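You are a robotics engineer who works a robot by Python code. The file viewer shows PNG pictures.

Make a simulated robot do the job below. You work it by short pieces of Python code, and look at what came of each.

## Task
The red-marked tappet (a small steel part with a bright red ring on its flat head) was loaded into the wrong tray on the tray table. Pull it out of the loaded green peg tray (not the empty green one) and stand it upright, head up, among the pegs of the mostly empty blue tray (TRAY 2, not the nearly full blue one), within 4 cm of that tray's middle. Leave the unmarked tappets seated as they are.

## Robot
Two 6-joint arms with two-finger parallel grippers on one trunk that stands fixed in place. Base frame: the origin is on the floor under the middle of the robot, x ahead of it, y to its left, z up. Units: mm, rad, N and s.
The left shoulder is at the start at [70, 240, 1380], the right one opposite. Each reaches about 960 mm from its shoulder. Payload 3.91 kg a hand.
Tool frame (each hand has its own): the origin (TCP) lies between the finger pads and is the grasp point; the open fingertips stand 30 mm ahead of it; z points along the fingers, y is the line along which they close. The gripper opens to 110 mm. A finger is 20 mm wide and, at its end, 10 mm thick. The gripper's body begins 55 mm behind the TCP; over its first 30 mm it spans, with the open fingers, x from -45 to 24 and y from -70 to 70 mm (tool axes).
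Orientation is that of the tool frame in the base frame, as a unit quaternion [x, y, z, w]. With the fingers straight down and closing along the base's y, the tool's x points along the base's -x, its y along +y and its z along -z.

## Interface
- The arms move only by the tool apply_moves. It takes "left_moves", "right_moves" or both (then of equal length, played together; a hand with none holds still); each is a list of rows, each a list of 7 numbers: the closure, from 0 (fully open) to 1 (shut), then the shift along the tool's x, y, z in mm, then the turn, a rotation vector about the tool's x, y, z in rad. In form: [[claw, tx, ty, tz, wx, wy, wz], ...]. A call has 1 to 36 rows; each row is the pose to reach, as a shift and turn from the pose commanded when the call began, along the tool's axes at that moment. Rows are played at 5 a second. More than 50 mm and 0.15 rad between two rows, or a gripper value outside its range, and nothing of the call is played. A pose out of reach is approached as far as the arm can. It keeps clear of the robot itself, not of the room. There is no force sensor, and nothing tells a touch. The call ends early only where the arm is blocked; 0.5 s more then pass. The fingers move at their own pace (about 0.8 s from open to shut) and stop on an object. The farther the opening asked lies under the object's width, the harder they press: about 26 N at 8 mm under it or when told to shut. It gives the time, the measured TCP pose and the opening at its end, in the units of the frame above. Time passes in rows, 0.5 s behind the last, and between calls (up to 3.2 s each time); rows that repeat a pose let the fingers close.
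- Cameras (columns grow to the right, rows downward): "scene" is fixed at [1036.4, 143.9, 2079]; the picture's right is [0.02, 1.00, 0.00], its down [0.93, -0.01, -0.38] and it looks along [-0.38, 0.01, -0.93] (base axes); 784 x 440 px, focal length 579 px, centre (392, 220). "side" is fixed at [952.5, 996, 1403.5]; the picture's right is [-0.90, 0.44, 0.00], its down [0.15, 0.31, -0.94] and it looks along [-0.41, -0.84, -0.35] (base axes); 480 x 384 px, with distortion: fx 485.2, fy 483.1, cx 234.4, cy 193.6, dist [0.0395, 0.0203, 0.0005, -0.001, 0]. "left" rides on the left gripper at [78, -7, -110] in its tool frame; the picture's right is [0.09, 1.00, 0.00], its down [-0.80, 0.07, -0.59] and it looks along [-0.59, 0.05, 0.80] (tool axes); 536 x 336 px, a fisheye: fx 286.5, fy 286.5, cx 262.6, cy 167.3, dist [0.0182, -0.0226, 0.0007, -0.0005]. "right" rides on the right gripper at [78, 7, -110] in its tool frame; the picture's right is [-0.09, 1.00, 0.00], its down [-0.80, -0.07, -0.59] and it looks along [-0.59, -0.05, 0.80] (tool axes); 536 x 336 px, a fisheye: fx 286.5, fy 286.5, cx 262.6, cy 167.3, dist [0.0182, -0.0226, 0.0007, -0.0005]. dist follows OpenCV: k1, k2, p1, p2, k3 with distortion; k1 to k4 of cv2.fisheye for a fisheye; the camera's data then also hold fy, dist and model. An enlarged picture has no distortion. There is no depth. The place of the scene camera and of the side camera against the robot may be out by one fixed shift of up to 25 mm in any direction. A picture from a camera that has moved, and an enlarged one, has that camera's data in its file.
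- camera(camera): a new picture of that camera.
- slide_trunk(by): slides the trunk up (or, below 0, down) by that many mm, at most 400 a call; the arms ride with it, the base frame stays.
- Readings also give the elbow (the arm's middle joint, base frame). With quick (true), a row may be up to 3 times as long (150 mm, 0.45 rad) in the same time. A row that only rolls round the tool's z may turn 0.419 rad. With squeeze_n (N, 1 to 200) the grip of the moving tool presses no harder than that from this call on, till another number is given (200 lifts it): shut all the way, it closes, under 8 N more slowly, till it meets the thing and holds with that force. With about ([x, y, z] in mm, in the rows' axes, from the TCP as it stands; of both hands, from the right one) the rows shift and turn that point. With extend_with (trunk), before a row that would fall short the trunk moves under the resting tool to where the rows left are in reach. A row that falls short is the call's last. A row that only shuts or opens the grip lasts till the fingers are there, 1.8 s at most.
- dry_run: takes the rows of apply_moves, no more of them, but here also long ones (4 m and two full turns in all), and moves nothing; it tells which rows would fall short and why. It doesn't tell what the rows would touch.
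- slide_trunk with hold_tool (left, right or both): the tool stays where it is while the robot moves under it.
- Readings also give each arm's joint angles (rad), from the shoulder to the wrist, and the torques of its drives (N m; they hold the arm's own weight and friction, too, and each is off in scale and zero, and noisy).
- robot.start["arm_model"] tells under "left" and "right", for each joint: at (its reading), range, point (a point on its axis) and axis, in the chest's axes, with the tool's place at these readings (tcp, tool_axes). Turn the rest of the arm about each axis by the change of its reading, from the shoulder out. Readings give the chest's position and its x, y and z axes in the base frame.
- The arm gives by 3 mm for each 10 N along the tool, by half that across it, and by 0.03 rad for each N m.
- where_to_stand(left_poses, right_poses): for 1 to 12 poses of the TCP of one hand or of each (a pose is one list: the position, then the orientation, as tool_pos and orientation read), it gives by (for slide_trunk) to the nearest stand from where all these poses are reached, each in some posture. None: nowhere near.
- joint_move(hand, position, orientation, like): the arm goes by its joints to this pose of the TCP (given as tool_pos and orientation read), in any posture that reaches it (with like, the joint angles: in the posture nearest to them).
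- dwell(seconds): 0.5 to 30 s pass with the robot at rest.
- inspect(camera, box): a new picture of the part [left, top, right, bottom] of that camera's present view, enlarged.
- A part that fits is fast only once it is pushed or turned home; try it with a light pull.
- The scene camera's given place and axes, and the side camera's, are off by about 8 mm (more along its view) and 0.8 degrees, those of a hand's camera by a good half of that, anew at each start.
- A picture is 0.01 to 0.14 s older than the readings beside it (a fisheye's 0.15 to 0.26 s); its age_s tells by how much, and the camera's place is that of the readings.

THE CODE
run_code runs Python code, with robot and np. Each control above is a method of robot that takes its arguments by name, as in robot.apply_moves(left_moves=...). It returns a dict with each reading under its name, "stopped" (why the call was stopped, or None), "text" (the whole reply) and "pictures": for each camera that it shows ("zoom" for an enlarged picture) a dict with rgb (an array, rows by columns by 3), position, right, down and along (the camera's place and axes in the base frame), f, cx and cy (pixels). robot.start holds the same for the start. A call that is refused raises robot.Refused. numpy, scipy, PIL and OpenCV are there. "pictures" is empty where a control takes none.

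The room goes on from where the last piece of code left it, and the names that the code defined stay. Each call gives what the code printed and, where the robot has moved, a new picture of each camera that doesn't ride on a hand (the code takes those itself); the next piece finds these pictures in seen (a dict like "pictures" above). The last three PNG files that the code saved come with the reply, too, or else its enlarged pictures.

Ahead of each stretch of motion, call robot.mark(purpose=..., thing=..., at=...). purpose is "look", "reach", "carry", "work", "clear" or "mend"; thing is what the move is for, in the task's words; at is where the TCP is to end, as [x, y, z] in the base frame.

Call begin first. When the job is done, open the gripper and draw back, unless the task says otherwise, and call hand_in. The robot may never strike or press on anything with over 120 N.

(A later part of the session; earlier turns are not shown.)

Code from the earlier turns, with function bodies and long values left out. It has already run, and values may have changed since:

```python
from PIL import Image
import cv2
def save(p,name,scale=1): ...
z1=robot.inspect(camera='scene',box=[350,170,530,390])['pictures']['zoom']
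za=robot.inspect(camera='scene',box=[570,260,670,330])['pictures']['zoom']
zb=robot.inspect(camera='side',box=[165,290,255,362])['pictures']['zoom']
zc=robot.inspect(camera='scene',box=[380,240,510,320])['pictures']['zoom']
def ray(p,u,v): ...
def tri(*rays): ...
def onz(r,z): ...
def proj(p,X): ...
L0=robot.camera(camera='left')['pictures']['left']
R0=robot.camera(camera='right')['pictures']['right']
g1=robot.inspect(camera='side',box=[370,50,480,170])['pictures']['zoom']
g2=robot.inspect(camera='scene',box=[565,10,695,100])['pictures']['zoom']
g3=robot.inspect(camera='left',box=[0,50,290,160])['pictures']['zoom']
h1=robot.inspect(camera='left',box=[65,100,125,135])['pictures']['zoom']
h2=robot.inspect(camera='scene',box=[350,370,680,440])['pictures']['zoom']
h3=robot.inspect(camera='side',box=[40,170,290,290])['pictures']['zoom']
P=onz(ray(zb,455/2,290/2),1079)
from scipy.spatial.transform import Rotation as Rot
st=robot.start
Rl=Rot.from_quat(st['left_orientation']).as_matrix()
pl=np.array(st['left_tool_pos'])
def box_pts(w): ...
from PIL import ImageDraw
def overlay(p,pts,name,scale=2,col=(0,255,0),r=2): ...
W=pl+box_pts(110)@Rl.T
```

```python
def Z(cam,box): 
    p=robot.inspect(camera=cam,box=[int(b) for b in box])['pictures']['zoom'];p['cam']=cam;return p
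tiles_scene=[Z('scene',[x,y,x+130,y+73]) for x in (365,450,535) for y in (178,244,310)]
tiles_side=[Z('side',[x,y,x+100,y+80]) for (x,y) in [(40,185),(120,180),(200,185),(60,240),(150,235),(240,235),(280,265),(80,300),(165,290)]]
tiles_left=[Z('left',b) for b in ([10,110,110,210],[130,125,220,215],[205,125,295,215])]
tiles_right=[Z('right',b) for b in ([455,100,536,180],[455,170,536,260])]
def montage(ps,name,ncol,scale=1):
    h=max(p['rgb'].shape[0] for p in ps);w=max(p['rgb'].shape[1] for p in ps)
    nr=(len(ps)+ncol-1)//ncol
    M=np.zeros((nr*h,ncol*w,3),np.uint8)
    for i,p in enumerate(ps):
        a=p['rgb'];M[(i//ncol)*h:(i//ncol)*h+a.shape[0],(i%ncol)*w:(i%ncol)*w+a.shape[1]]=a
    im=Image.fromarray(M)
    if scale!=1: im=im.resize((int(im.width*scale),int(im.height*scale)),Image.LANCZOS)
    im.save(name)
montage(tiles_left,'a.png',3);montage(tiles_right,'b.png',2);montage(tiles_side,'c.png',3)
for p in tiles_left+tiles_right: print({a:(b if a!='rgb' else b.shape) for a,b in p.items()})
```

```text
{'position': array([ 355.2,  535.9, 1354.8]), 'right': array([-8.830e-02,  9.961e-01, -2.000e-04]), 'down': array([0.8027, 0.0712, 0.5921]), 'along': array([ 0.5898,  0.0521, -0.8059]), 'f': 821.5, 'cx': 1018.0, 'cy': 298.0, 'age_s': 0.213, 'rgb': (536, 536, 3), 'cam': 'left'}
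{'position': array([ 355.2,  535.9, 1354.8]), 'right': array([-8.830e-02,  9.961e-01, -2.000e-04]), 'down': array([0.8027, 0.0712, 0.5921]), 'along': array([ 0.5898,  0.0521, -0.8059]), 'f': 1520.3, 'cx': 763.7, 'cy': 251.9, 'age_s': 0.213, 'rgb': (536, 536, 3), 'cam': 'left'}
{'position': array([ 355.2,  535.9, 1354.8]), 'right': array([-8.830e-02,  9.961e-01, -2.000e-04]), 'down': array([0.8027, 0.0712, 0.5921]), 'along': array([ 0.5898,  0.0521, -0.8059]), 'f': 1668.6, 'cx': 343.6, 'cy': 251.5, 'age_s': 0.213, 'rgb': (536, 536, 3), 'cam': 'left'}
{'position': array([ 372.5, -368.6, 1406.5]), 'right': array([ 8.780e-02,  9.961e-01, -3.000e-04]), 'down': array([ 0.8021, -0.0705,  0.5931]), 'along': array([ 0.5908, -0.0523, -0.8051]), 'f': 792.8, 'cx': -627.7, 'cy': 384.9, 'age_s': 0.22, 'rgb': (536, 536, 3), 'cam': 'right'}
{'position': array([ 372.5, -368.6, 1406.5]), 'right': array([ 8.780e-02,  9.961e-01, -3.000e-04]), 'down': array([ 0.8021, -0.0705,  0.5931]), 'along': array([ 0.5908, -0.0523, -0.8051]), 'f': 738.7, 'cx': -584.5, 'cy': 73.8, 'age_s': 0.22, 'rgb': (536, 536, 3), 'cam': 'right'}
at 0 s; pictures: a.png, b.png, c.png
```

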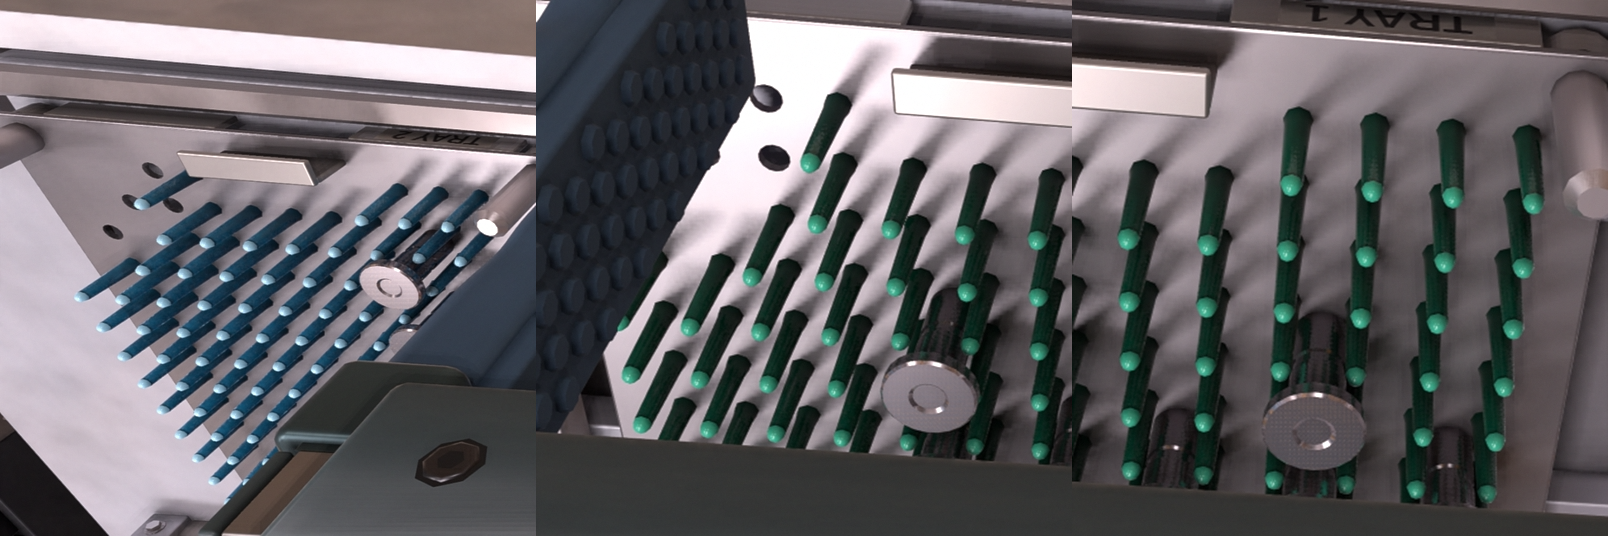

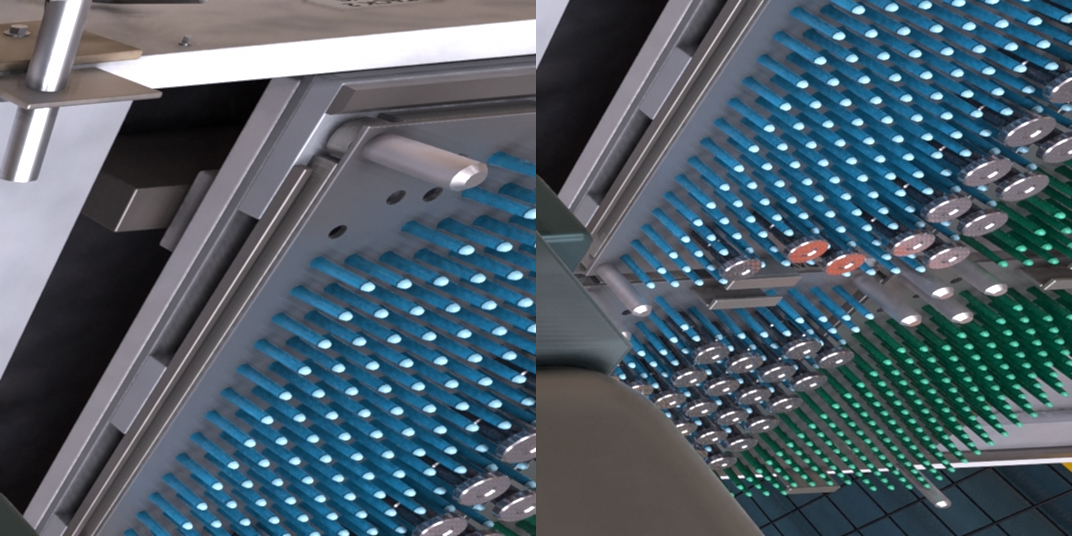

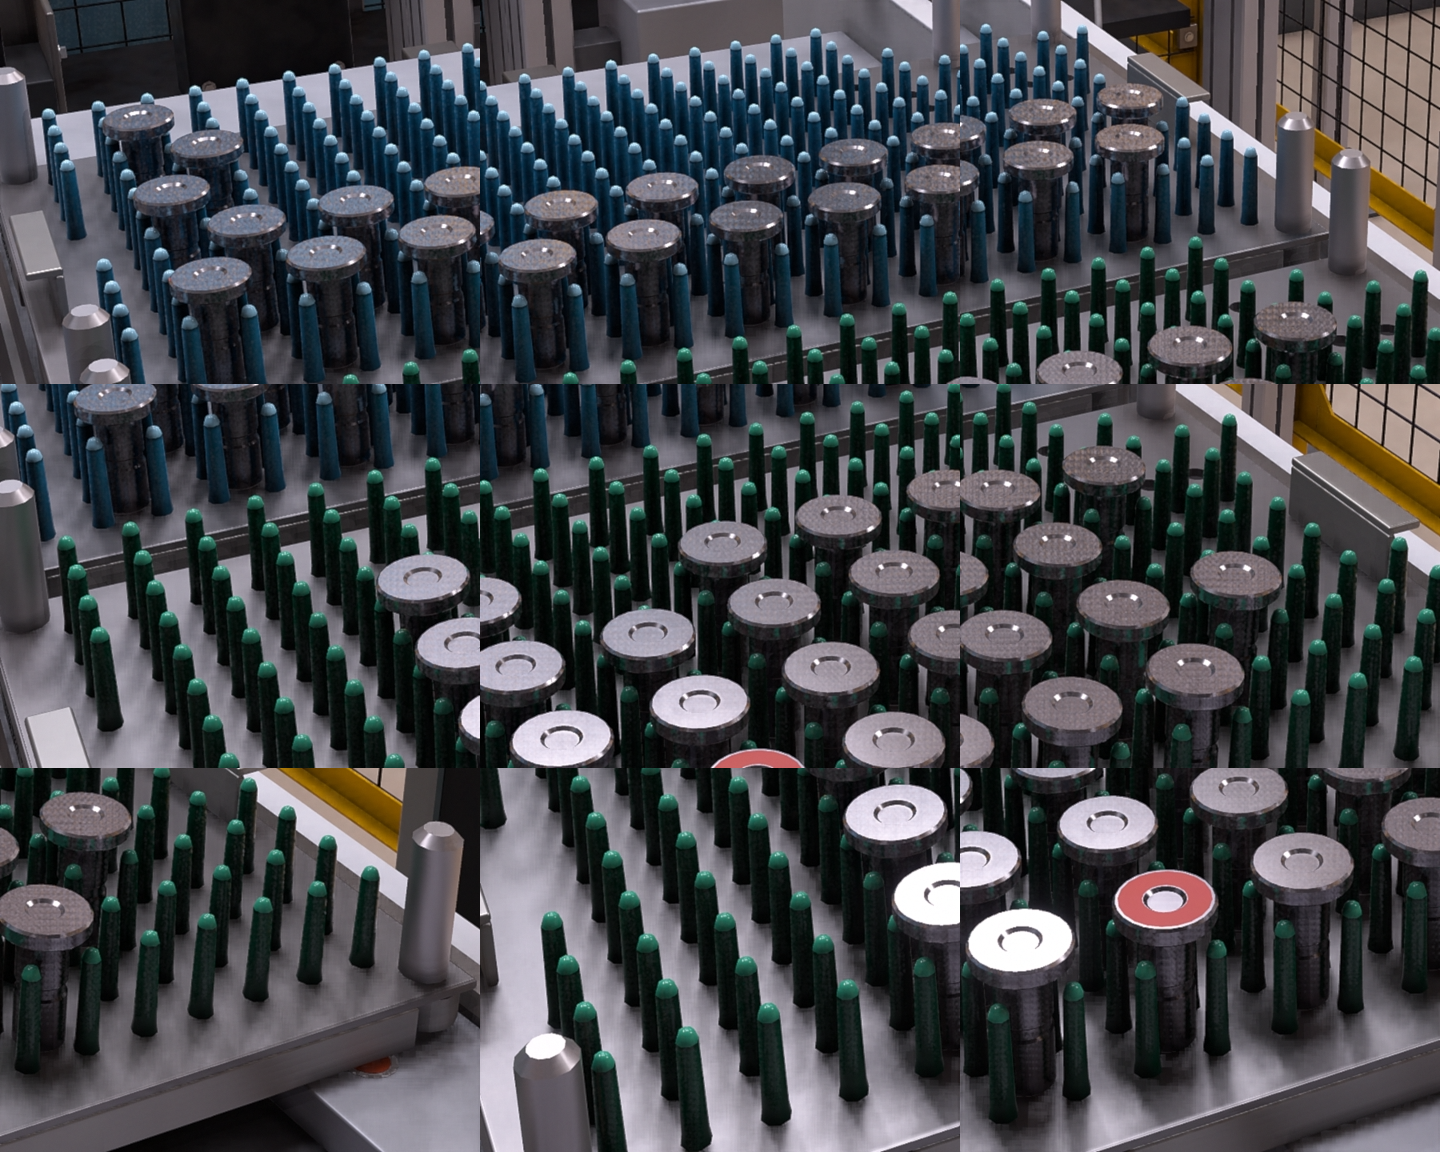

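```python
from scipy import ndimage as ndi
def tips(p,col,dist=None):
    a=cv2.GaussianBlur(p['rgb'].astype(np.float32),(0,0),0.8);r,g,b=a[...,0],a[...,1],a[...,2]
    if col=='g':
        S=g*((g-r>25)&(g-b>5))
        lo={'scene':85,'side':62,'left':105,'right':125}[p['cam']]
    else:
        S=g*((b-r>22)&(b>=g-8))
        lo={'scene':118,'side':100,'left':135,'right':175}[p['cam']]
    m=ndi.binary_fill_holes(S>lo)
    m=ndi.binary_opening(m,iterations=1)
    lab,n=ndi.label(m);out=[]
    for i,sl in enumerate(ndi.find_objects(lab)):
        mm=lab[sl]==i+1;A=mm.sum();h,w=mm.shape
        if sl[0].start==0 or sl[1].start==0 or sl[0].stop==m.shape[0] or sl[1].stop==m.shape[1]: continue
        if A<20 or max(h,w)/min(h,w)>1.7 or A/(h*w)<0.6: continue
        cy,cx=ndi.center_of_mass(mm);out.append((cx+sl[1].start,cy+sl[0].start,A))
    return np.array(out).reshape(-1,3)
def showdet(p):
    a=p['rgb'].copy()
    for c,col in (('g',(255,0,0)),('b',(255,255,0))):
        for u,v,A in tips(p,c): cv2.circle(a,(int(round(u)),int(round(v))),2,col,-1)
    return {'rgb':a}
montage([showdet(p) for p in tiles_left+tiles_right],'a.png',3);montage([showdet(p) for p in tiles_scene],'b.png',3,0.7);montage([showdet(p) for p in tiles_side],'c.png',3)
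```

```text
at 0 s; pictures: a.png, b.png, c.png
```

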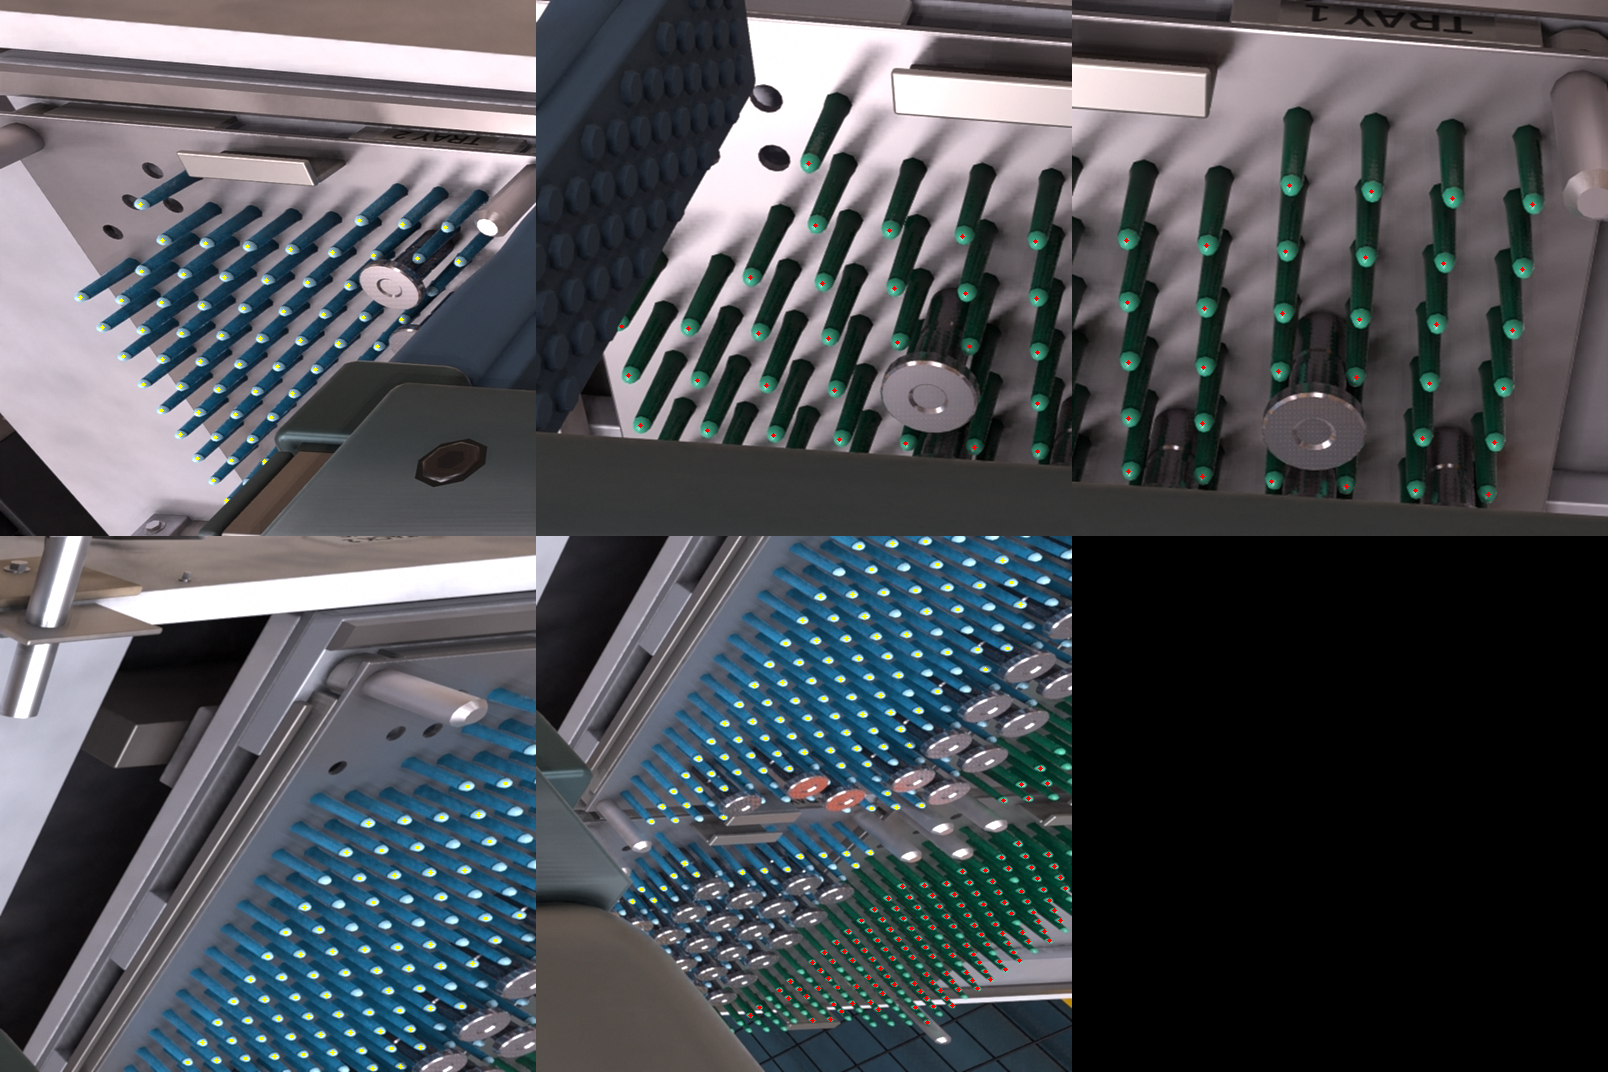

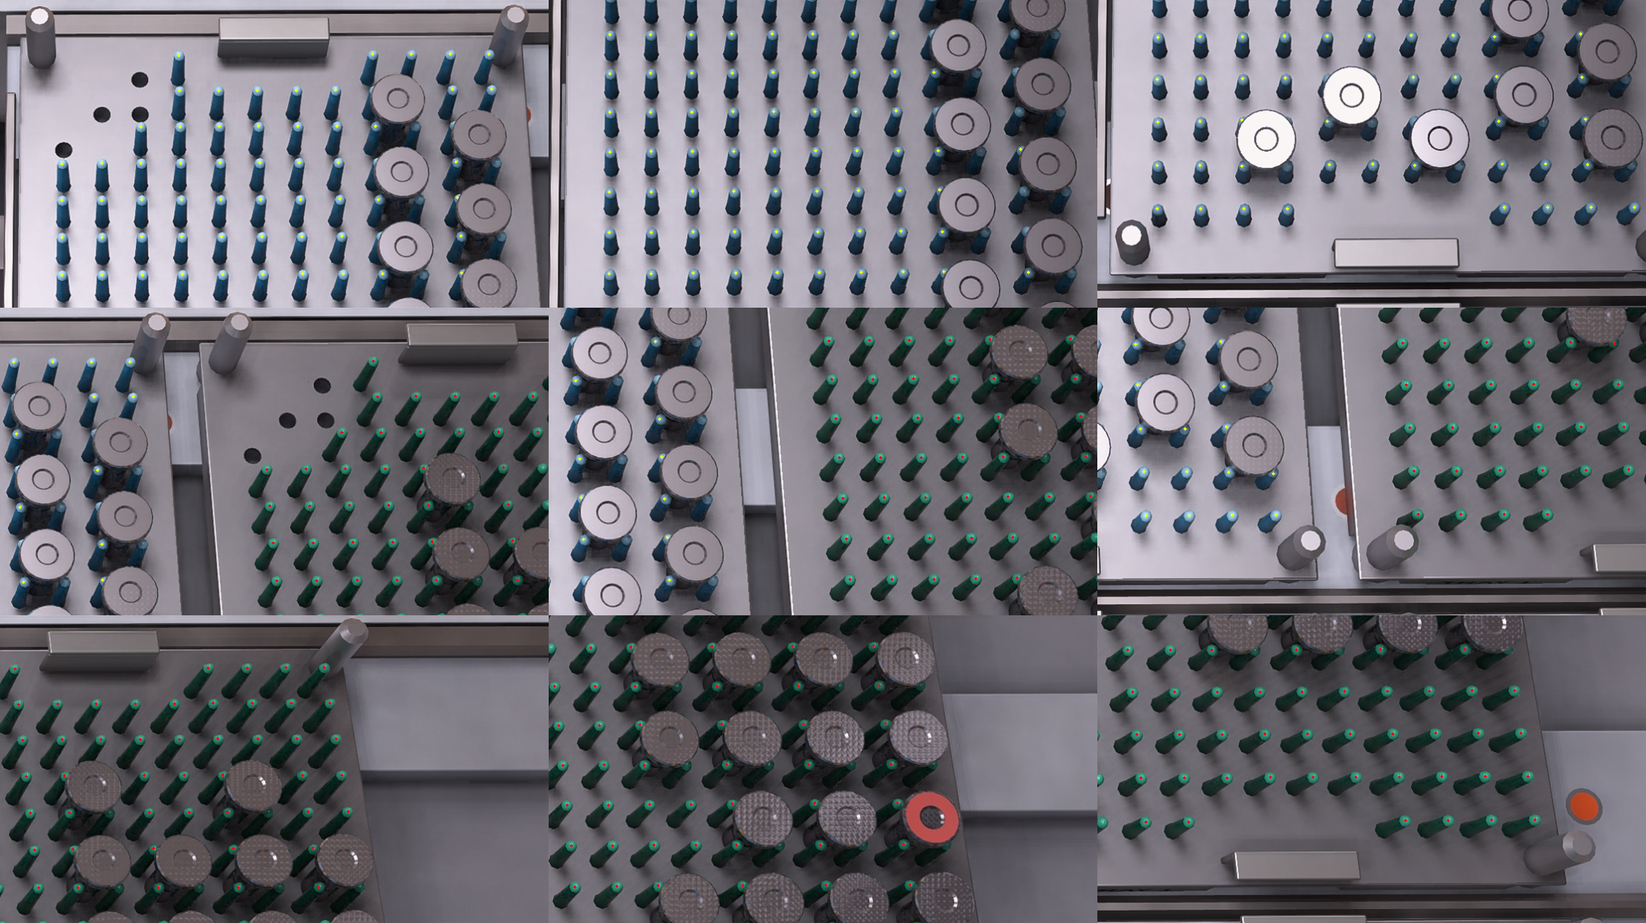

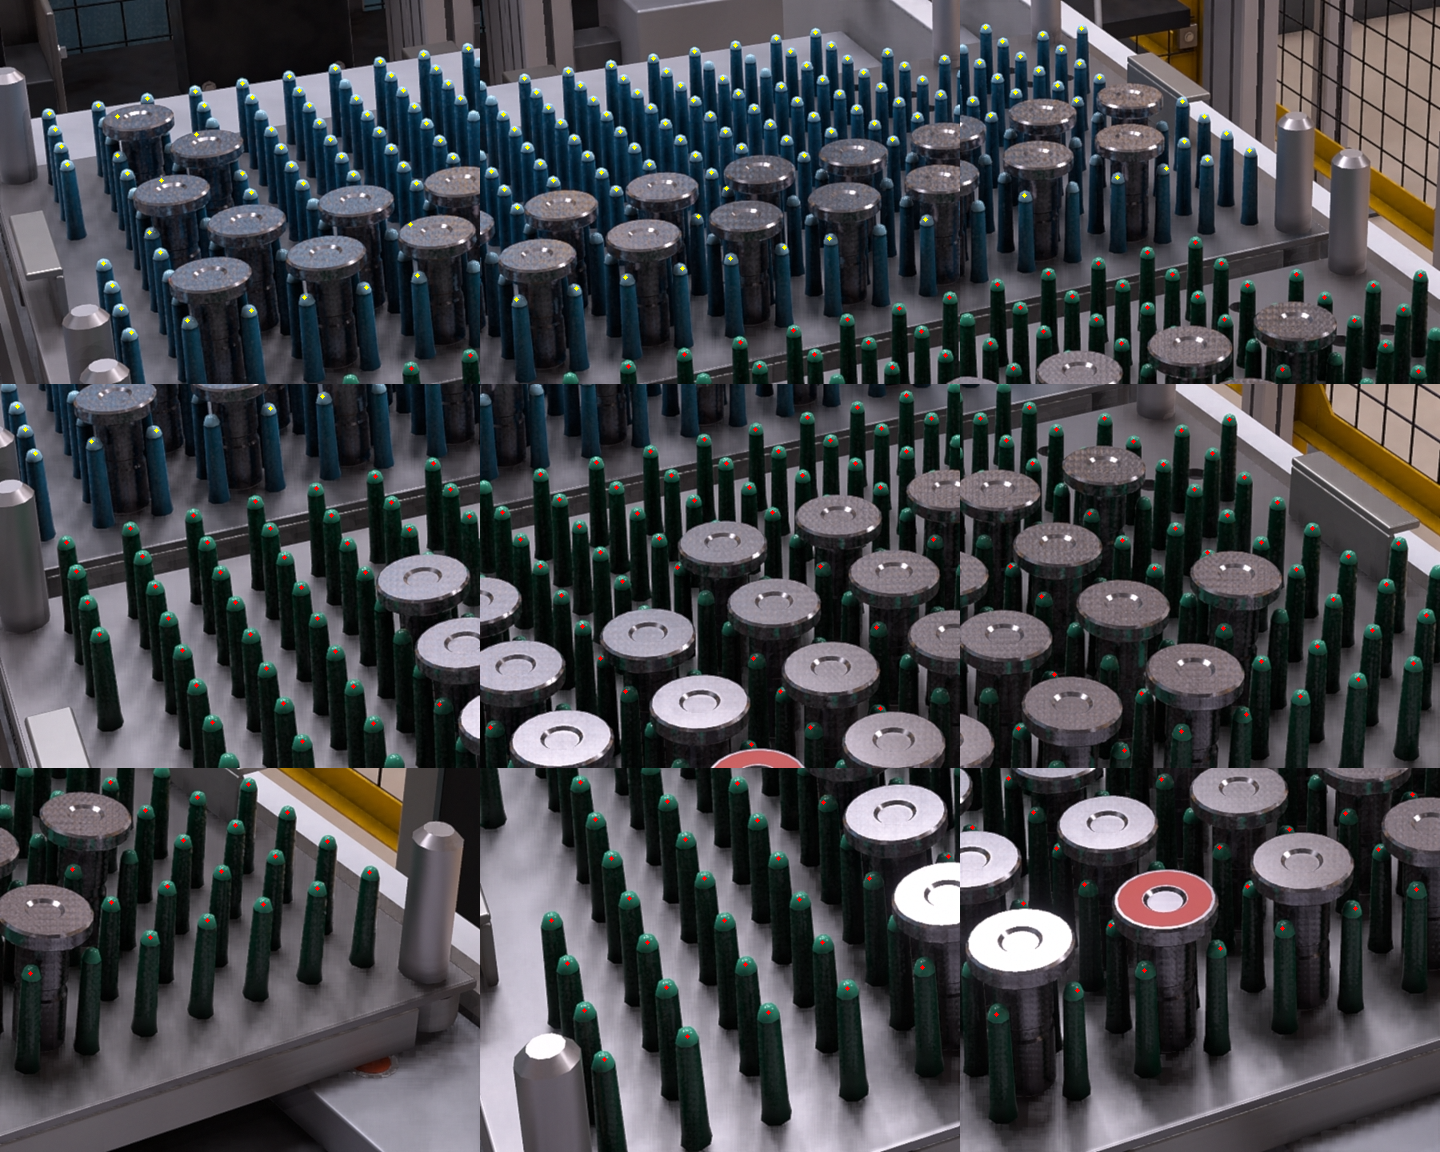

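```python
for col in 'bg':
    pts=np.array([onz(ray(p,u,v),1068) for p in tiles_scene for u,v,A in tips(p,col)])
    pts=pts[pts[:,0]<905]
    print(col,pts.min(0),pts.max(0))
    for ax in (0,1):
        s=np.sort(pts[:,ax]);grp=np.split(s,np.where(np.diff(s)>6)[0]+1);print([round(g.mean(),1) for g in grp])
f1=Z('left',[130,95,190,155]);f2=Z('left',[335,110,395,170])
f3=Z('right',[135,120,195,180]);f4=Z('right',[345,105,405,165])
f5=Z('scene',[0,20,130,93]);f6=Z('side',[140,0,220,64])
montage([f1,f2,f3,f4],'a.png',2,1);save(f5,'b.png',1.5);save(f6,'c.png',2)
```

```text
b [ 564.77180229  124.16660223 1068.        ] [ 885.13877575  322.35727633 1068.        ]
[np.float64(565.9), np.float64(583.3), np.float64(600.8), np.float64(618.4), np.float64(636.2), np.float64(653.9), np.float64(671.6), np.float64(689.1), np.float64(706.8), np.float64(724.4), np.float64(742.3), np.float64(759.9), np.float64(777.7), np.float64(795.4), np.float64(813.1), np.float64(830.7), np.float64(848.6), np.float64(866.7), np.float64(884.2)]
[np.float64(125.6), np.float64(143.3), np.float64(161.0), np.float64(179.2), np.float64(196.7), np.float64(214.5), np.float64(232.1), np.float64(249.9), np.float64(266.6), np.float64(284.4), np.float64(302.2), np.float64(320.7)]
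g [ 567.87357233  376.28396877 1068.        ] [ 888.08350754  574.62918229 1068.        ]
[np.float64(568.8), np.float64(586.2), np.float64(603.9), np.float64(621.3), np.float64(639.1), np.float64(656.5), np.float64(674.5), np.float64(692.0), np.float64(710.0), np.float64(727.4), np.float64(745.4), np.float64(762.9), np.float64(780.7), np.float64(798.2), np.float64(816.2), np.float64(834.0), np.float64(851.6), np.float64(869.3), np.float64(886.9)]
[np.float64(377.9), np.float64(395.6), np.float64(413.0), np.float64(431.2), np.float64(448.6), np.float64(466.1), np.float64(484.3), np.float64(502.4), np.float64(519.2), np.float64(536.9), np.float64(554.7), np.float64(572.6)]
at 0 s; pictures: a.png, b.png, c.png
```

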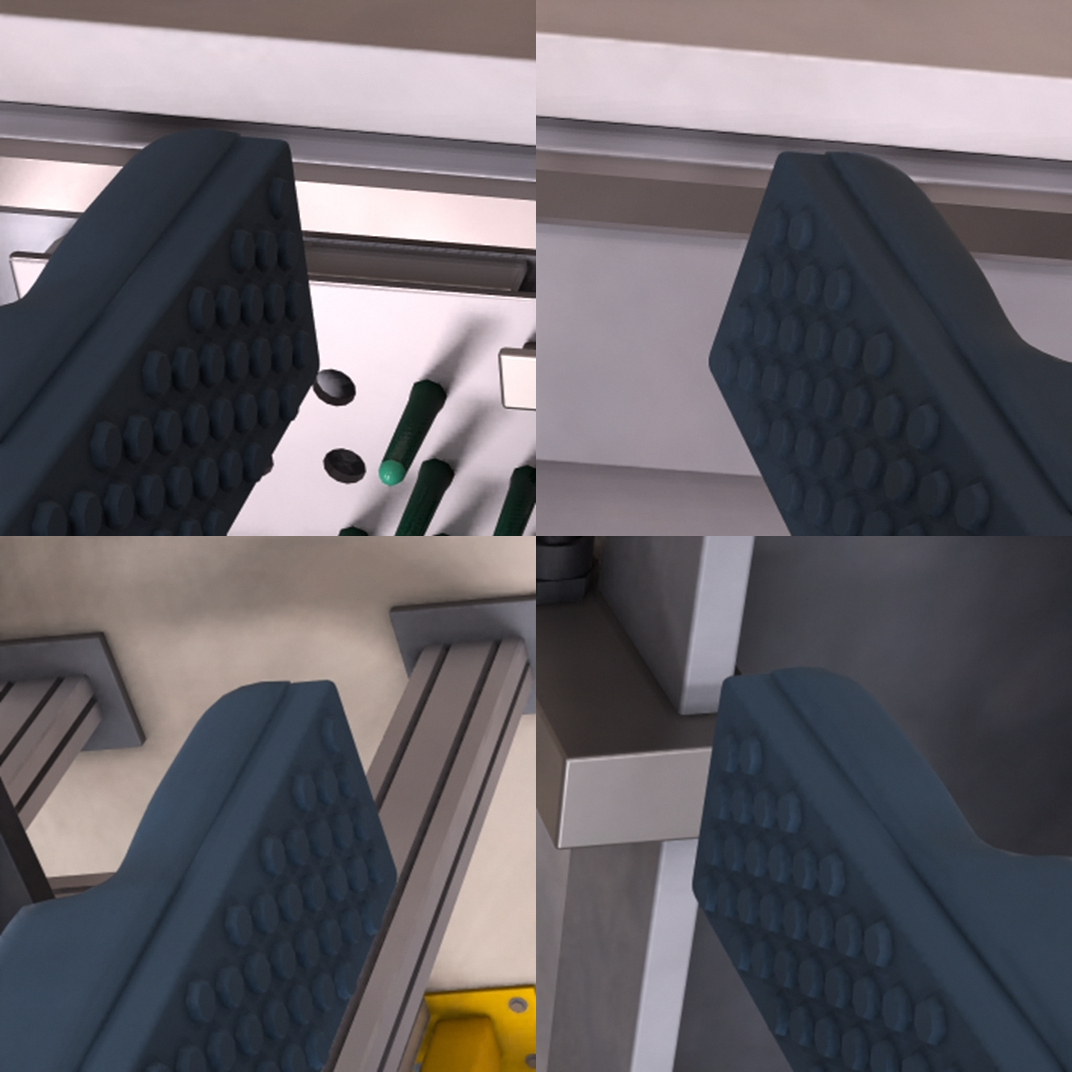

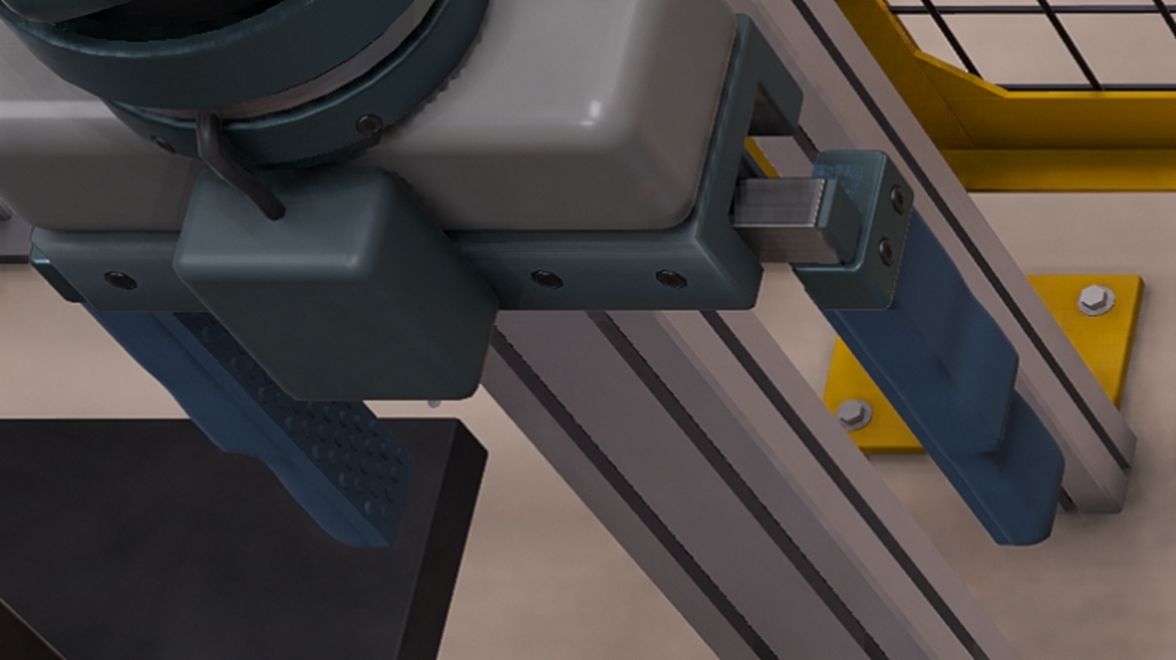

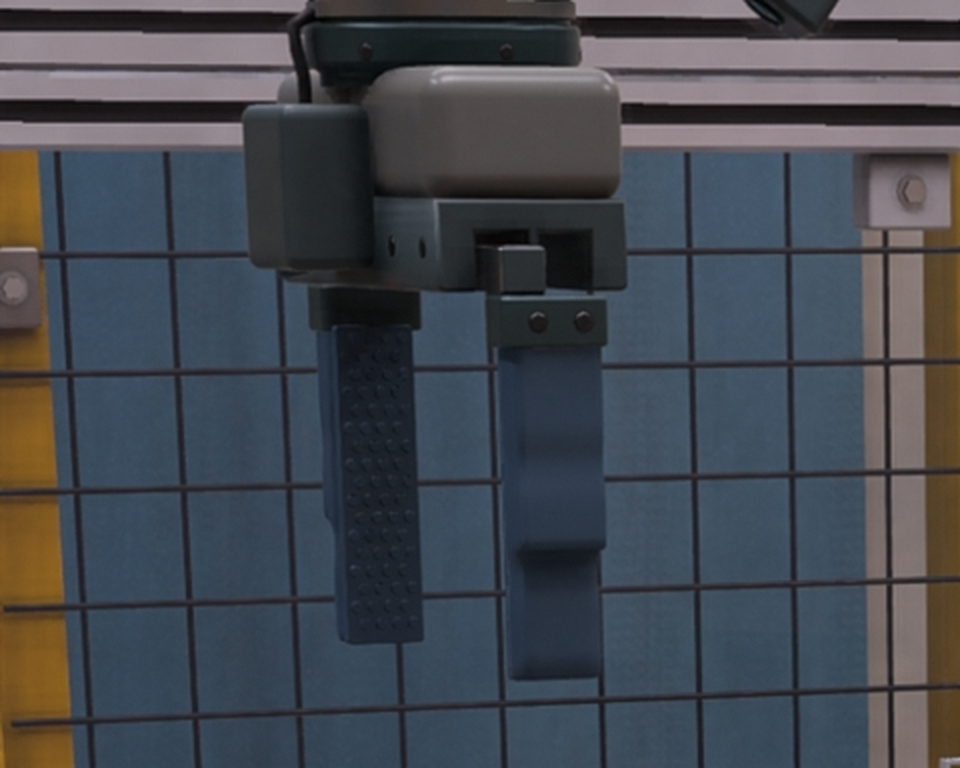

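```python
from scipy.optimize import least_squares
for p,c in ((za,'scene'),(zb,'side'),(zc,'scene'),(g1,'side'),(g2,'scene'),(L0,'left'),(R0,'right')): p['cam']=c
def pose_of(r,h): return np.array(r[h+'_tool_pos'],float),Rot.from_quat(r[h+'_orientation']).as_matrix()
stations={'L0':pose_of(st,'left'),'R0':pose_of(st,'right')}
for p in tiles_left+[f1,f2,L0]: p['st']='L0'
for p in tiles_right+[f3,f4,R0]: p['st']='R0'
# parameters: name -> (init, prior mean, prior sigma)
PR={}
def addp(n,v,s): PR[n]=[np.array(v,float),np.array(v,float),np.array(s,float)*np.ones(len(v))]
addp('shift',[0,0,0],15)
for c in ('scene','side'): addp(c,[0]*6,[7,7,7,.012,.012,.012])
for c in ('left','right'): addp(c,[0]*6,[3,3,3,.007,.007,.007])
addp('L0',[0]*6,[.7,.7,.7,.002,.002,.002]);addp('R0',[0]*6,[.7,.7,.7,.002,.002,.002])
addp('b',[724.6,223.1,0],[50,50,.1]);addp('g',[727.6,475.2,0],[50,50,.1]);addp('z',[1068,17.7,0],[50,2,.3])
addp('pad',[9.3,0.5,29.8],[.4,.4,.4])
def cur(): return {k:v[0] for k,v in PR.items()}
def toolpose(s,P):
    p,R=stations[s];d=P[s];return p+d[:3],Rot.from_rotvec(d[3:]).as_matrix()@R
def corr(p,P=None):
    P=P or cur();c=p['cam'];q=dict(p)
    A=np.stack([p['right'],p['down'],p['along']],1);U,_,Vt=np.linalg.svd(A);A=U@Vt
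    if c in('scene','side'):
        pos=p['position']+P['shift']+P[c][:3];A=Rot.from_rotvec(P[c][3:]).as_matrix()@A
    else:
        p0,R0_=stations[p['st']];p1,R1=toolpose(p['st'],P)
        pos=p1+R1@(R0_.T@(p['position']-p0)+P[c][:3]);A=R1@Rot.from_rotvec(P[c][3:]).as_matrix()@R0_.T@A
    q.update(position=pos,right=A[:,0],down=A[:,1],along=A[:,2]);return q
def peg(col,ij,P=None):
    P=P or cur();x,y,a=P[col];z,pt,dz=P['z'];ij=np.atleast_2d(ij).astype(float)
    u=(ij[:,0]-9)*pt;v=(ij[:,1]-5.5)*pt
    return np.stack([x+np.cos(a)*u-np.sin(a)*v,y+np.sin(a)*u+np.cos(a)*v,z+0*u+(dz if col=='b' else 0)],1)
def pin(q,X):
    X=np.atleast_2d(X)-q['position'];d=X@q['along']
    return np.stack([q['f']*(X@q['right'])/d+q['cx'],q['f']*(X@q['down'])/d+q['cy']],1),d
IJ=np.array([(i,j) for i in range(19) for j in range(12)])
pegobs=[];fingobs=[];ptobs=[]
def match(p,col,tol=3.0,det=None):
    q=corr(p);uv,d=pin(q,peg(col,IJ));det=tips(p,col) if det is None else det
    if len(det)==0: return None
    Amed=np.median(det[:,2]);o=[]
    for u,v,A in det:
        e=np.hypot(uv[:,0]-u,uv[:,1]-v)*d/q['f'];k=e.argmin()
        if e[k]<tol and A>0.55*Amed: o.append((*IJ[k],u,v))
    return (p,col,np.array(o)) if o else None
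def sc(uv,s): return ((uv[0]+.5)/s-.5,(uv[1]+.5)/s-.5)
def F(p,s,w,sx,sy,uv,scale=1,sig=0.4): fingobs.append((p,s,w,sx,sy,np.array(sc(uv,scale)),sig))
F(f1,'L0',110,1,-1,(289,141));F(f1,'L0',110,-1,-1,(319,366));F(f2,'L0',110,1,1,(243,153));F(f2,'L0',110,-1,1,(173,362))
F(f3,'R0',110,1,-1,(332,145));F(f3,'R0',110,-1,-1,(397,340));F(f4,'R0',110,1,1,(189,142));F(f4,'R0',110,-1,1,(156,353))
F(g2,'L0',110,-1,1,(700,566),1.5);F(g2,'L0',110,1,1,(687,500),1.5);F(g2,'L0',110,-1,-1,(239,567),1.5)
F(f5,'R0',110,-1,-1,(391,546),1.5);F(f5,'R0',110,1,-1,(415,459),1.5);F(f5,'R0',110,-1,1,(998,544),1.5)
F(g1,'L0',110,-1,-1,(403,546),2);F(g1,'L0',110,1,-1,(465,538),2)
F(f6,'R0',110,-1,-1,(351,644),2);F(f6,'R0',110,1,-1,(424,641),2)
def resid(P,split=False):
    r1=[];r2=[];r3=[]
    for p,col,o in pegobs:
        q=corr(p,P);X=peg(col,o[:,:2],P)
        # the visible dome's centroid lies a little above the ball's centre in slanted views
        dv=X-q['position'];dv/=np.linalg.norm(dv,axis=1)[:,None]
        X=X+np.array([0,0,1.])*(0.9/(1+np.abs(dv[:,2])))[:,None]
        uv,d=pin(q,X);r1.append(((uv-o[:,2:])*(d/q['f'])[:,None]).ravel()/0.8)
    for p,s,w,sx,sy,uv0,sig in fingobs:
        q=corr(p,P);tp,tR=toolpose(s,P);a,b,c=P['pad']
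        uv,d=pin(q,tp+tR@np.array([sx*a,sy*(w/2+b),c]));r2.append((uv[0]-uv0)*d[0]/q['f']/sig)
    for p,n,uv0,sig in ptobs:
        q=corr(p,P);uv,d=pin(q,P[n]);r3.append((uv[0]-uv0)*d[0]/q['f']/sig)
    r0=[(P[k]-v[1])/v[2] for k,v in PR.items()]
    if split: return r1,r2,r3,r0
    return np.concatenate(r1+r2+r3+r0)
def solve():
    keys=list(PR);n=np.cumsum([0]+[len(PR[k][0]) for k in keys])
    un=lambda x:{k:x[n[i]:n[i+1]] for i,k in enumerate(keys)}
    x0=np.concatenate([PR[k][0] for k in keys]);xs=np.concatenate([PR[k][2] for k in keys])
    s=least_squares(lambda x:resid(un(x)),x0,x_scale=xs,loss='soft_l1',f_scale=2)
    for k,v in un(s.x).items(): PR[k][0]=v.copy()
    C=np.linalg.inv(s.jac.T@s.jac);return un(np.sqrt(np.diag(C)))
np.set_printoptions(precision=3,suppress=True,linewidth=160)
pegobs=[m for p in tiles_scene for col in 'bg' if (m:=match(p,col,5))]
pegobs+=[m for p in tiles_side[3:] for col in 'g' if (m:=match(p,col,3))]
solve()
for tol in (2.5,1.5):
    pegobs=[m for p in tiles_scene+tiles_side for col in 'bg' if (m:=match(p,col,tol))];sd=solve()
for k in PR: print(k,PR[k][0],sd[k])
r1,r2,r3,r0=resid(cur(),True);print([ (o[0]['cam'],len(o[2]),round(float(r.std()*.8),2)) for o,r in zip(pegobs,r1)]);print(np.array(r2).T*.4)
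def ov(p,pts,col=(255,0,255)):
    a=p['rgb'].copy();uv,d=pin(corr(p),pts)
    for u,v in uv:
        if abs(u)<5000 and abs(v)<5000: cv2.circle(a,(int(round(u)),int(round(v))),2,col,-1)
    return {'rgb':a}
allp=np.vstack([peg('b',IJ),peg('g',IJ)])
montage([ov(p,allp) for p in tiles_left+tiles_right],'a.png',3)
```

```text
shift [ 0.514  3.34  -8.717] [4.807 4.875 6.42 ]
scene [ 0.246 -1.192  8.846  0.002 -0.008  0.011] [4.801 4.867 6.387 0.001 0.002 0.001]
side [ -0.135   1.928 -12.445   0.001   0.002  -0.002] [4.796 4.854 6.393 0.001 0.001 0.001]
left [-3.537  0.487  2.127  0.001 -0.001 -0.002] [0.987 1.143 0.895 0.006 0.007 0.004]
right [ 4.476 -3.788 -0.259  0.001  0.002  0.004] [1.033 1.227 0.928 0.006 0.007 0.004]
L0 [-0.049 -0.132  0.591 -0.001 -0.    -0.   ] [0.684 0.698 0.635 0.002 0.002 0.002]
R0 [ 0.047  0.124 -0.563 -0.     0.    -0.   ] [0.684 0.698 0.632 0.002 0.002 0.002]
b [727.897 224.916  -0.001] [0.66  0.701 0.001]
g [728.137 481.558  -0.   ] [0.795 0.779 0.001]
z [1048.072   17.962    0.196] [0.82  0.024 0.159]
pad [ 9.494  0.699 29.762] [0.11  0.172 0.395]
[('scene', 55, 0.11), ('scene', 56, 0.1), ('scene', 31, 0.17), ('scene', 11, 0.23), ('scene', 36, 0.13), ('scene', 10, 0.34), ('scene', 42, 0.11), ('scene', 13, 0.31), ('scene', 27, 0.07), ('scene', 47, 0.17), ('scene', 43, 0.17), ('scene', 42, 0.1), ('side', 54, 0.25), ('side', 2, 0.08), ('side', 78, 0.2), ('side', 13, 0.07), ('side', 24, 0.11), ('side', 28, 0.11), ('side', 7, 0.42), ('side', 37, 0.08), ('side', 34, 0.16), ('side', 39, 0.28), ('side', 18, 0.12), ('side', 24, 0.14), ('side', 15, 0.63)]
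[[-0.024  0.098  0.027 -0.098 -0.004 -0.088 -0.092  0.122  0.071  0.074 -0.129  0.282 -0.09  -0.224 -0.168  0.131  0.084 -0.042]
 [ 0.055  0.014  0.015 -0.062 -0.075 -0.04   0.027  0.044 -0.072 -0.109  0.13  -0.013  0.227 -0.17   0.203  0.034 -0.154 -0.042]]
at 0 s; pictures: a.png
```

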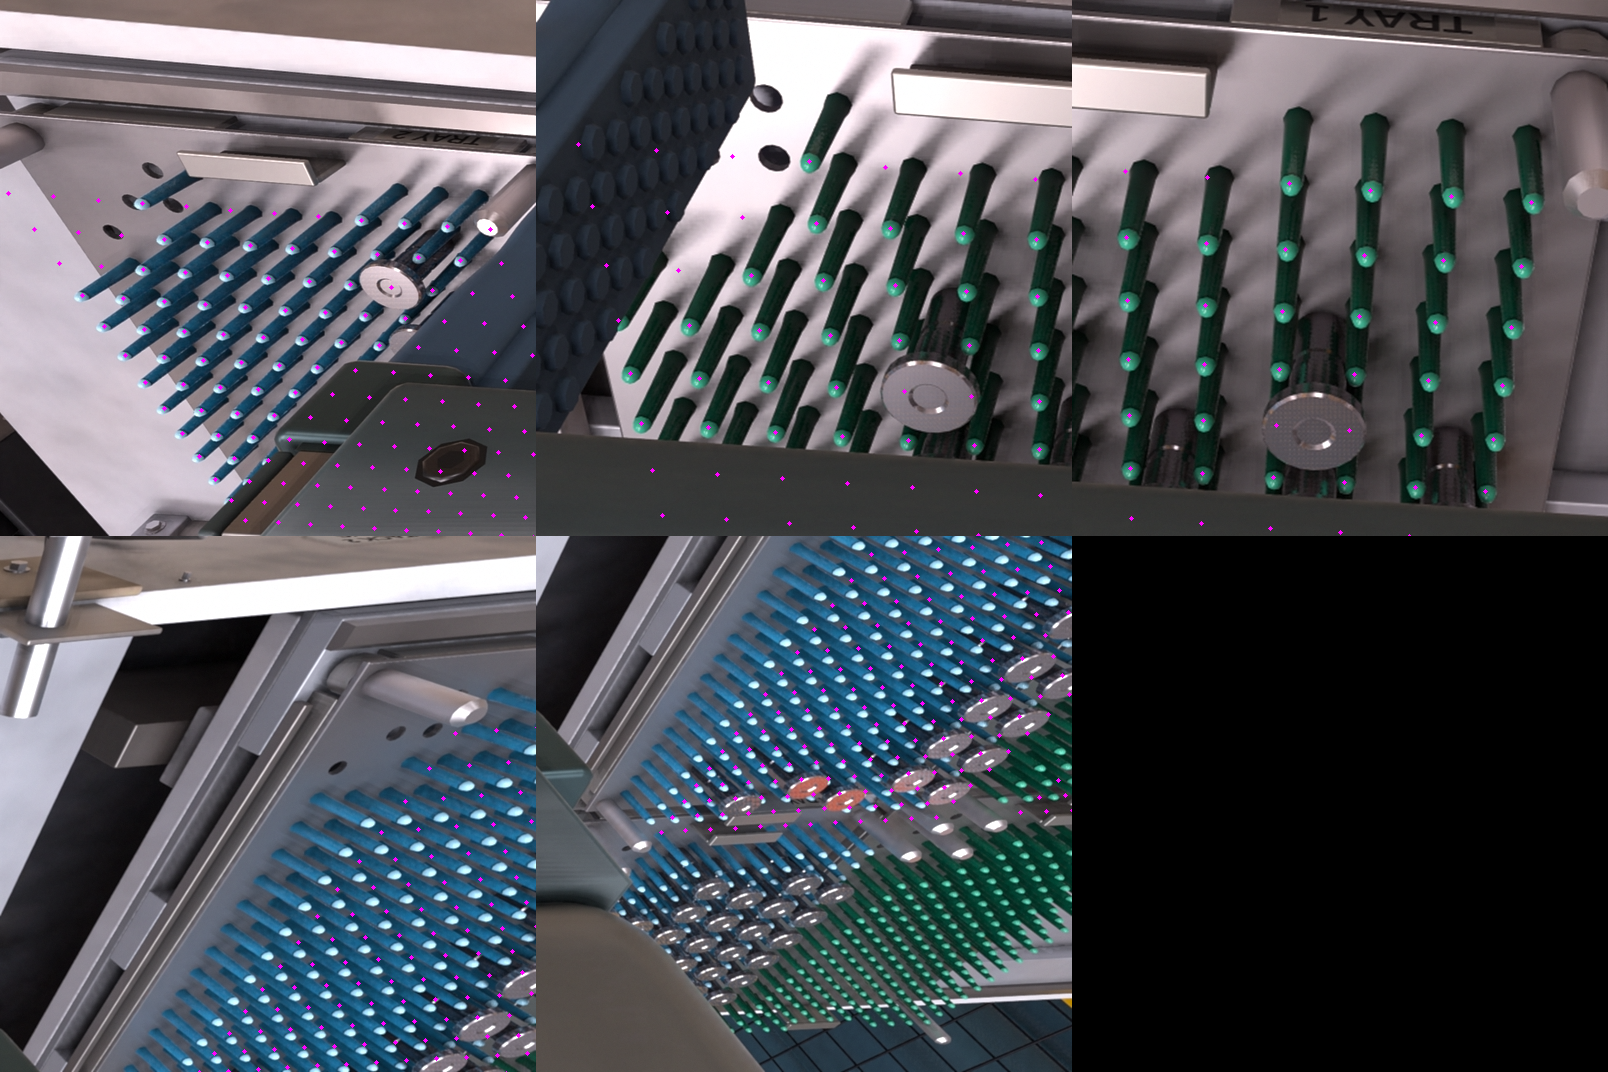

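```python
pegobs+=[m for p in tiles_left for col in 'bg' if (m:=match(p,col,2.5))];sd=solve()
for k in PR: print(k,PR[k][0],sd[k])
def T(*obs): return tri(*[ray(corr(p),*sc(uv,s)) for p,uv,s in obs])
heads={}
for nm,a,b in [('red',(643.5,300.5),(455,290)),('+x',(671,489),(135,381)),('-x',(615,120),(760,203)),('-y',(456,301),(328,120))]:
    heads[nm],e=T((za,a,1.5),(zb,b,2));print(nm,heads[nm],e)
print('cell',peg('g',[[11.5,10.5]]))
print('base',T((za,(622,394),1.5),(zb,(417,669),2)),T((za,(532,393),1.5),(zb,(353,572),2)))
def circ(c,r,n=48): 
    t=np.linspace(0,2*np.pi,n,endpoint=False);return np.array(c)+np.stack([r*np.cos(t),r*np.sin(t),0*t],1)
H=heads['red']
pts=np.vstack([circ(H+[0,0,-.8],13),circ(H+[0,0,-5.2],13),circ(H+[0,0,-40],7.5),peg('g',[[12,11],[11,11]])+[0,0,2.6]])
overlay(corr(zb),pts,'a.png',2.5,r=1.5);overlay(corr(za),pts,'b.png',1.5,r=1.2)
def Rtool(yaw,tilt):
    u=np.array([np.cos(yaw),np.sin(yaw),0]);ez=np.array([0,0,1.])
    z=np.sin(tilt)*u-np.cos(tilt)*ez;y=np.cross(ez,u);return np.stack([np.cross(y,z),y,z],1)
def rows_for(poses,p0,R0_):
    return [[c,*(R0_.T@(np.array(p)-p0)),*Rot.from_matrix(R0_.T@R).as_rotvec()] for c,p,R in poses]
pL,RL=stations['L0']
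for tl in (0,10,15,20,25,30):
    R=Rtool(np.pi/4,np.radians(tl));tcp=H+[0,0,-5]-R@np.array([0,0,30])
    r=robot.dry_run(left_moves=rows_for([(0.65,tcp+[0,0,50],R),(0.65,tcp,R)],pL,RL));print(tl,tcp,r['text'])
```

```text
shift [ 0.456  3.367 -8.724] [4.804 4.869 6.422]
scene [ 0.249 -1.221  8.863  0.002 -0.008  0.011] [4.788 4.858 6.389 0.001 0.001 0.001]
side [ -0.15    1.966 -12.473   0.001   0.002  -0.002] [4.783 4.845 6.395 0.001 0.001 0.001]
left [-3.947  0.5    2.428  0.001  0.    -0.002] [0.441 0.43  0.616 0.002 0.002 0.002]
right [ 4.367 -3.794 -0.096  0.001  0.002  0.004] [1.025 1.226 0.91  0.006 0.007 0.004]
L0 [-0.038 -0.118  0.587 -0.001  0.    -0.   ] [0.677 0.696 0.629 0.002 0.002 0.002]
R0 [ 0.037  0.109 -0.559 -0.     0.    -0.   ] [0.677 0.697 0.627 0.002 0.002 0.002]
b [727.839 224.917  -0.001] [0.649 0.686 0.001]
g [728.073 481.578  -0.   ] [0.772 0.753 0.001]
z [1048.037   17.963    0.199] [0.808 0.023 0.152]
pad [ 9.478  0.628 29.754] [0.109 0.153 0.395]
red [ 773.126  571.875 1059.529] [0.047736280976731375, 0.047736280976981675]
+x [ 809.225  571.655 1059.196] [0.35215322069160526, 0.3521532206913075]
-x [ 737.17   571.866 1059.645] [0.002049411806259946, 0.0020494118061907688]
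-y [ 773.011  535.937 1059.428] [0.036247669116089835, 0.036247669116271454]
cell [[ 773.012  571.378 1048.037]]
base (array([ 782.05 ,  580.951, 1020.531]), [0.1413973239707333, 0.14139732397086568]) (array([ 781.914,  563.111, 1020.606]), [0.27346975352317965, 0.27346975352319813])
0 [ 773.126  571.875 1084.529] left hand would fall short: row 1, 2 (row 1: joint 2 at its end (1 is at the shoulder); short by 110.0 mm and 0.227 rad; no clear posture reaches the last pose from here; it does with the tool turned by [0.367, -0.367, 0.0] rad about the base axes; with extend_with the robot looks for a place from which the rows are in reach)
10 [ 769.442  568.191 1084.073] left hand would fall short: row 1, 2 (row 1: joint 2 at its end (1 is at the shoulder); short by 99.0 mm and 0.227 rad; another posture of the arm reaches the last pose; with extend_with the robot looks for a place from which the rows are in reach)
15 [ 767.635  566.385 1083.507] left hand would fall short: row 1, 2 (row 1: joint 2 at its end (1 is at the shoulder); short by 93.0 mm and 0.227 rad; another posture of the arm reaches the last pose; with extend_with the robot looks for a place from which the rows are in reach)
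20 [ 765.87  564.62 1082.72] left hand would fall short: row 1, 2 (row 1: joint 2 at its end (1 is at the shoulder); short by 90.0 mm and 0.209 rad; another posture of the arm reaches the last pose; with extend_with the robot looks for a place from which the rows are in reach)
25 [ 764.161  562.91  1081.718] left hand would fall short: row 1, 2 (row 1: joint 2 at its end (1 is at the shoulder); short by 86.0 mm and 0.209 rad; another posture of the arm reaches the last pose; with extend_with the robot looks for a place from which the rows are in reach)
30 [ 762.519  561.268 1080.51 ] left hand would fall short: row 1, 2 (row 1: joint 2 at its end (1 is at the shoulder); short by 82.0 mm and 0.227 rad; another posture of the arm reaches the last pose; with extend_with the robot looks for a place from which the rows are in reach)
at 0 s; pictures: scene, side, a.png, b.png
```

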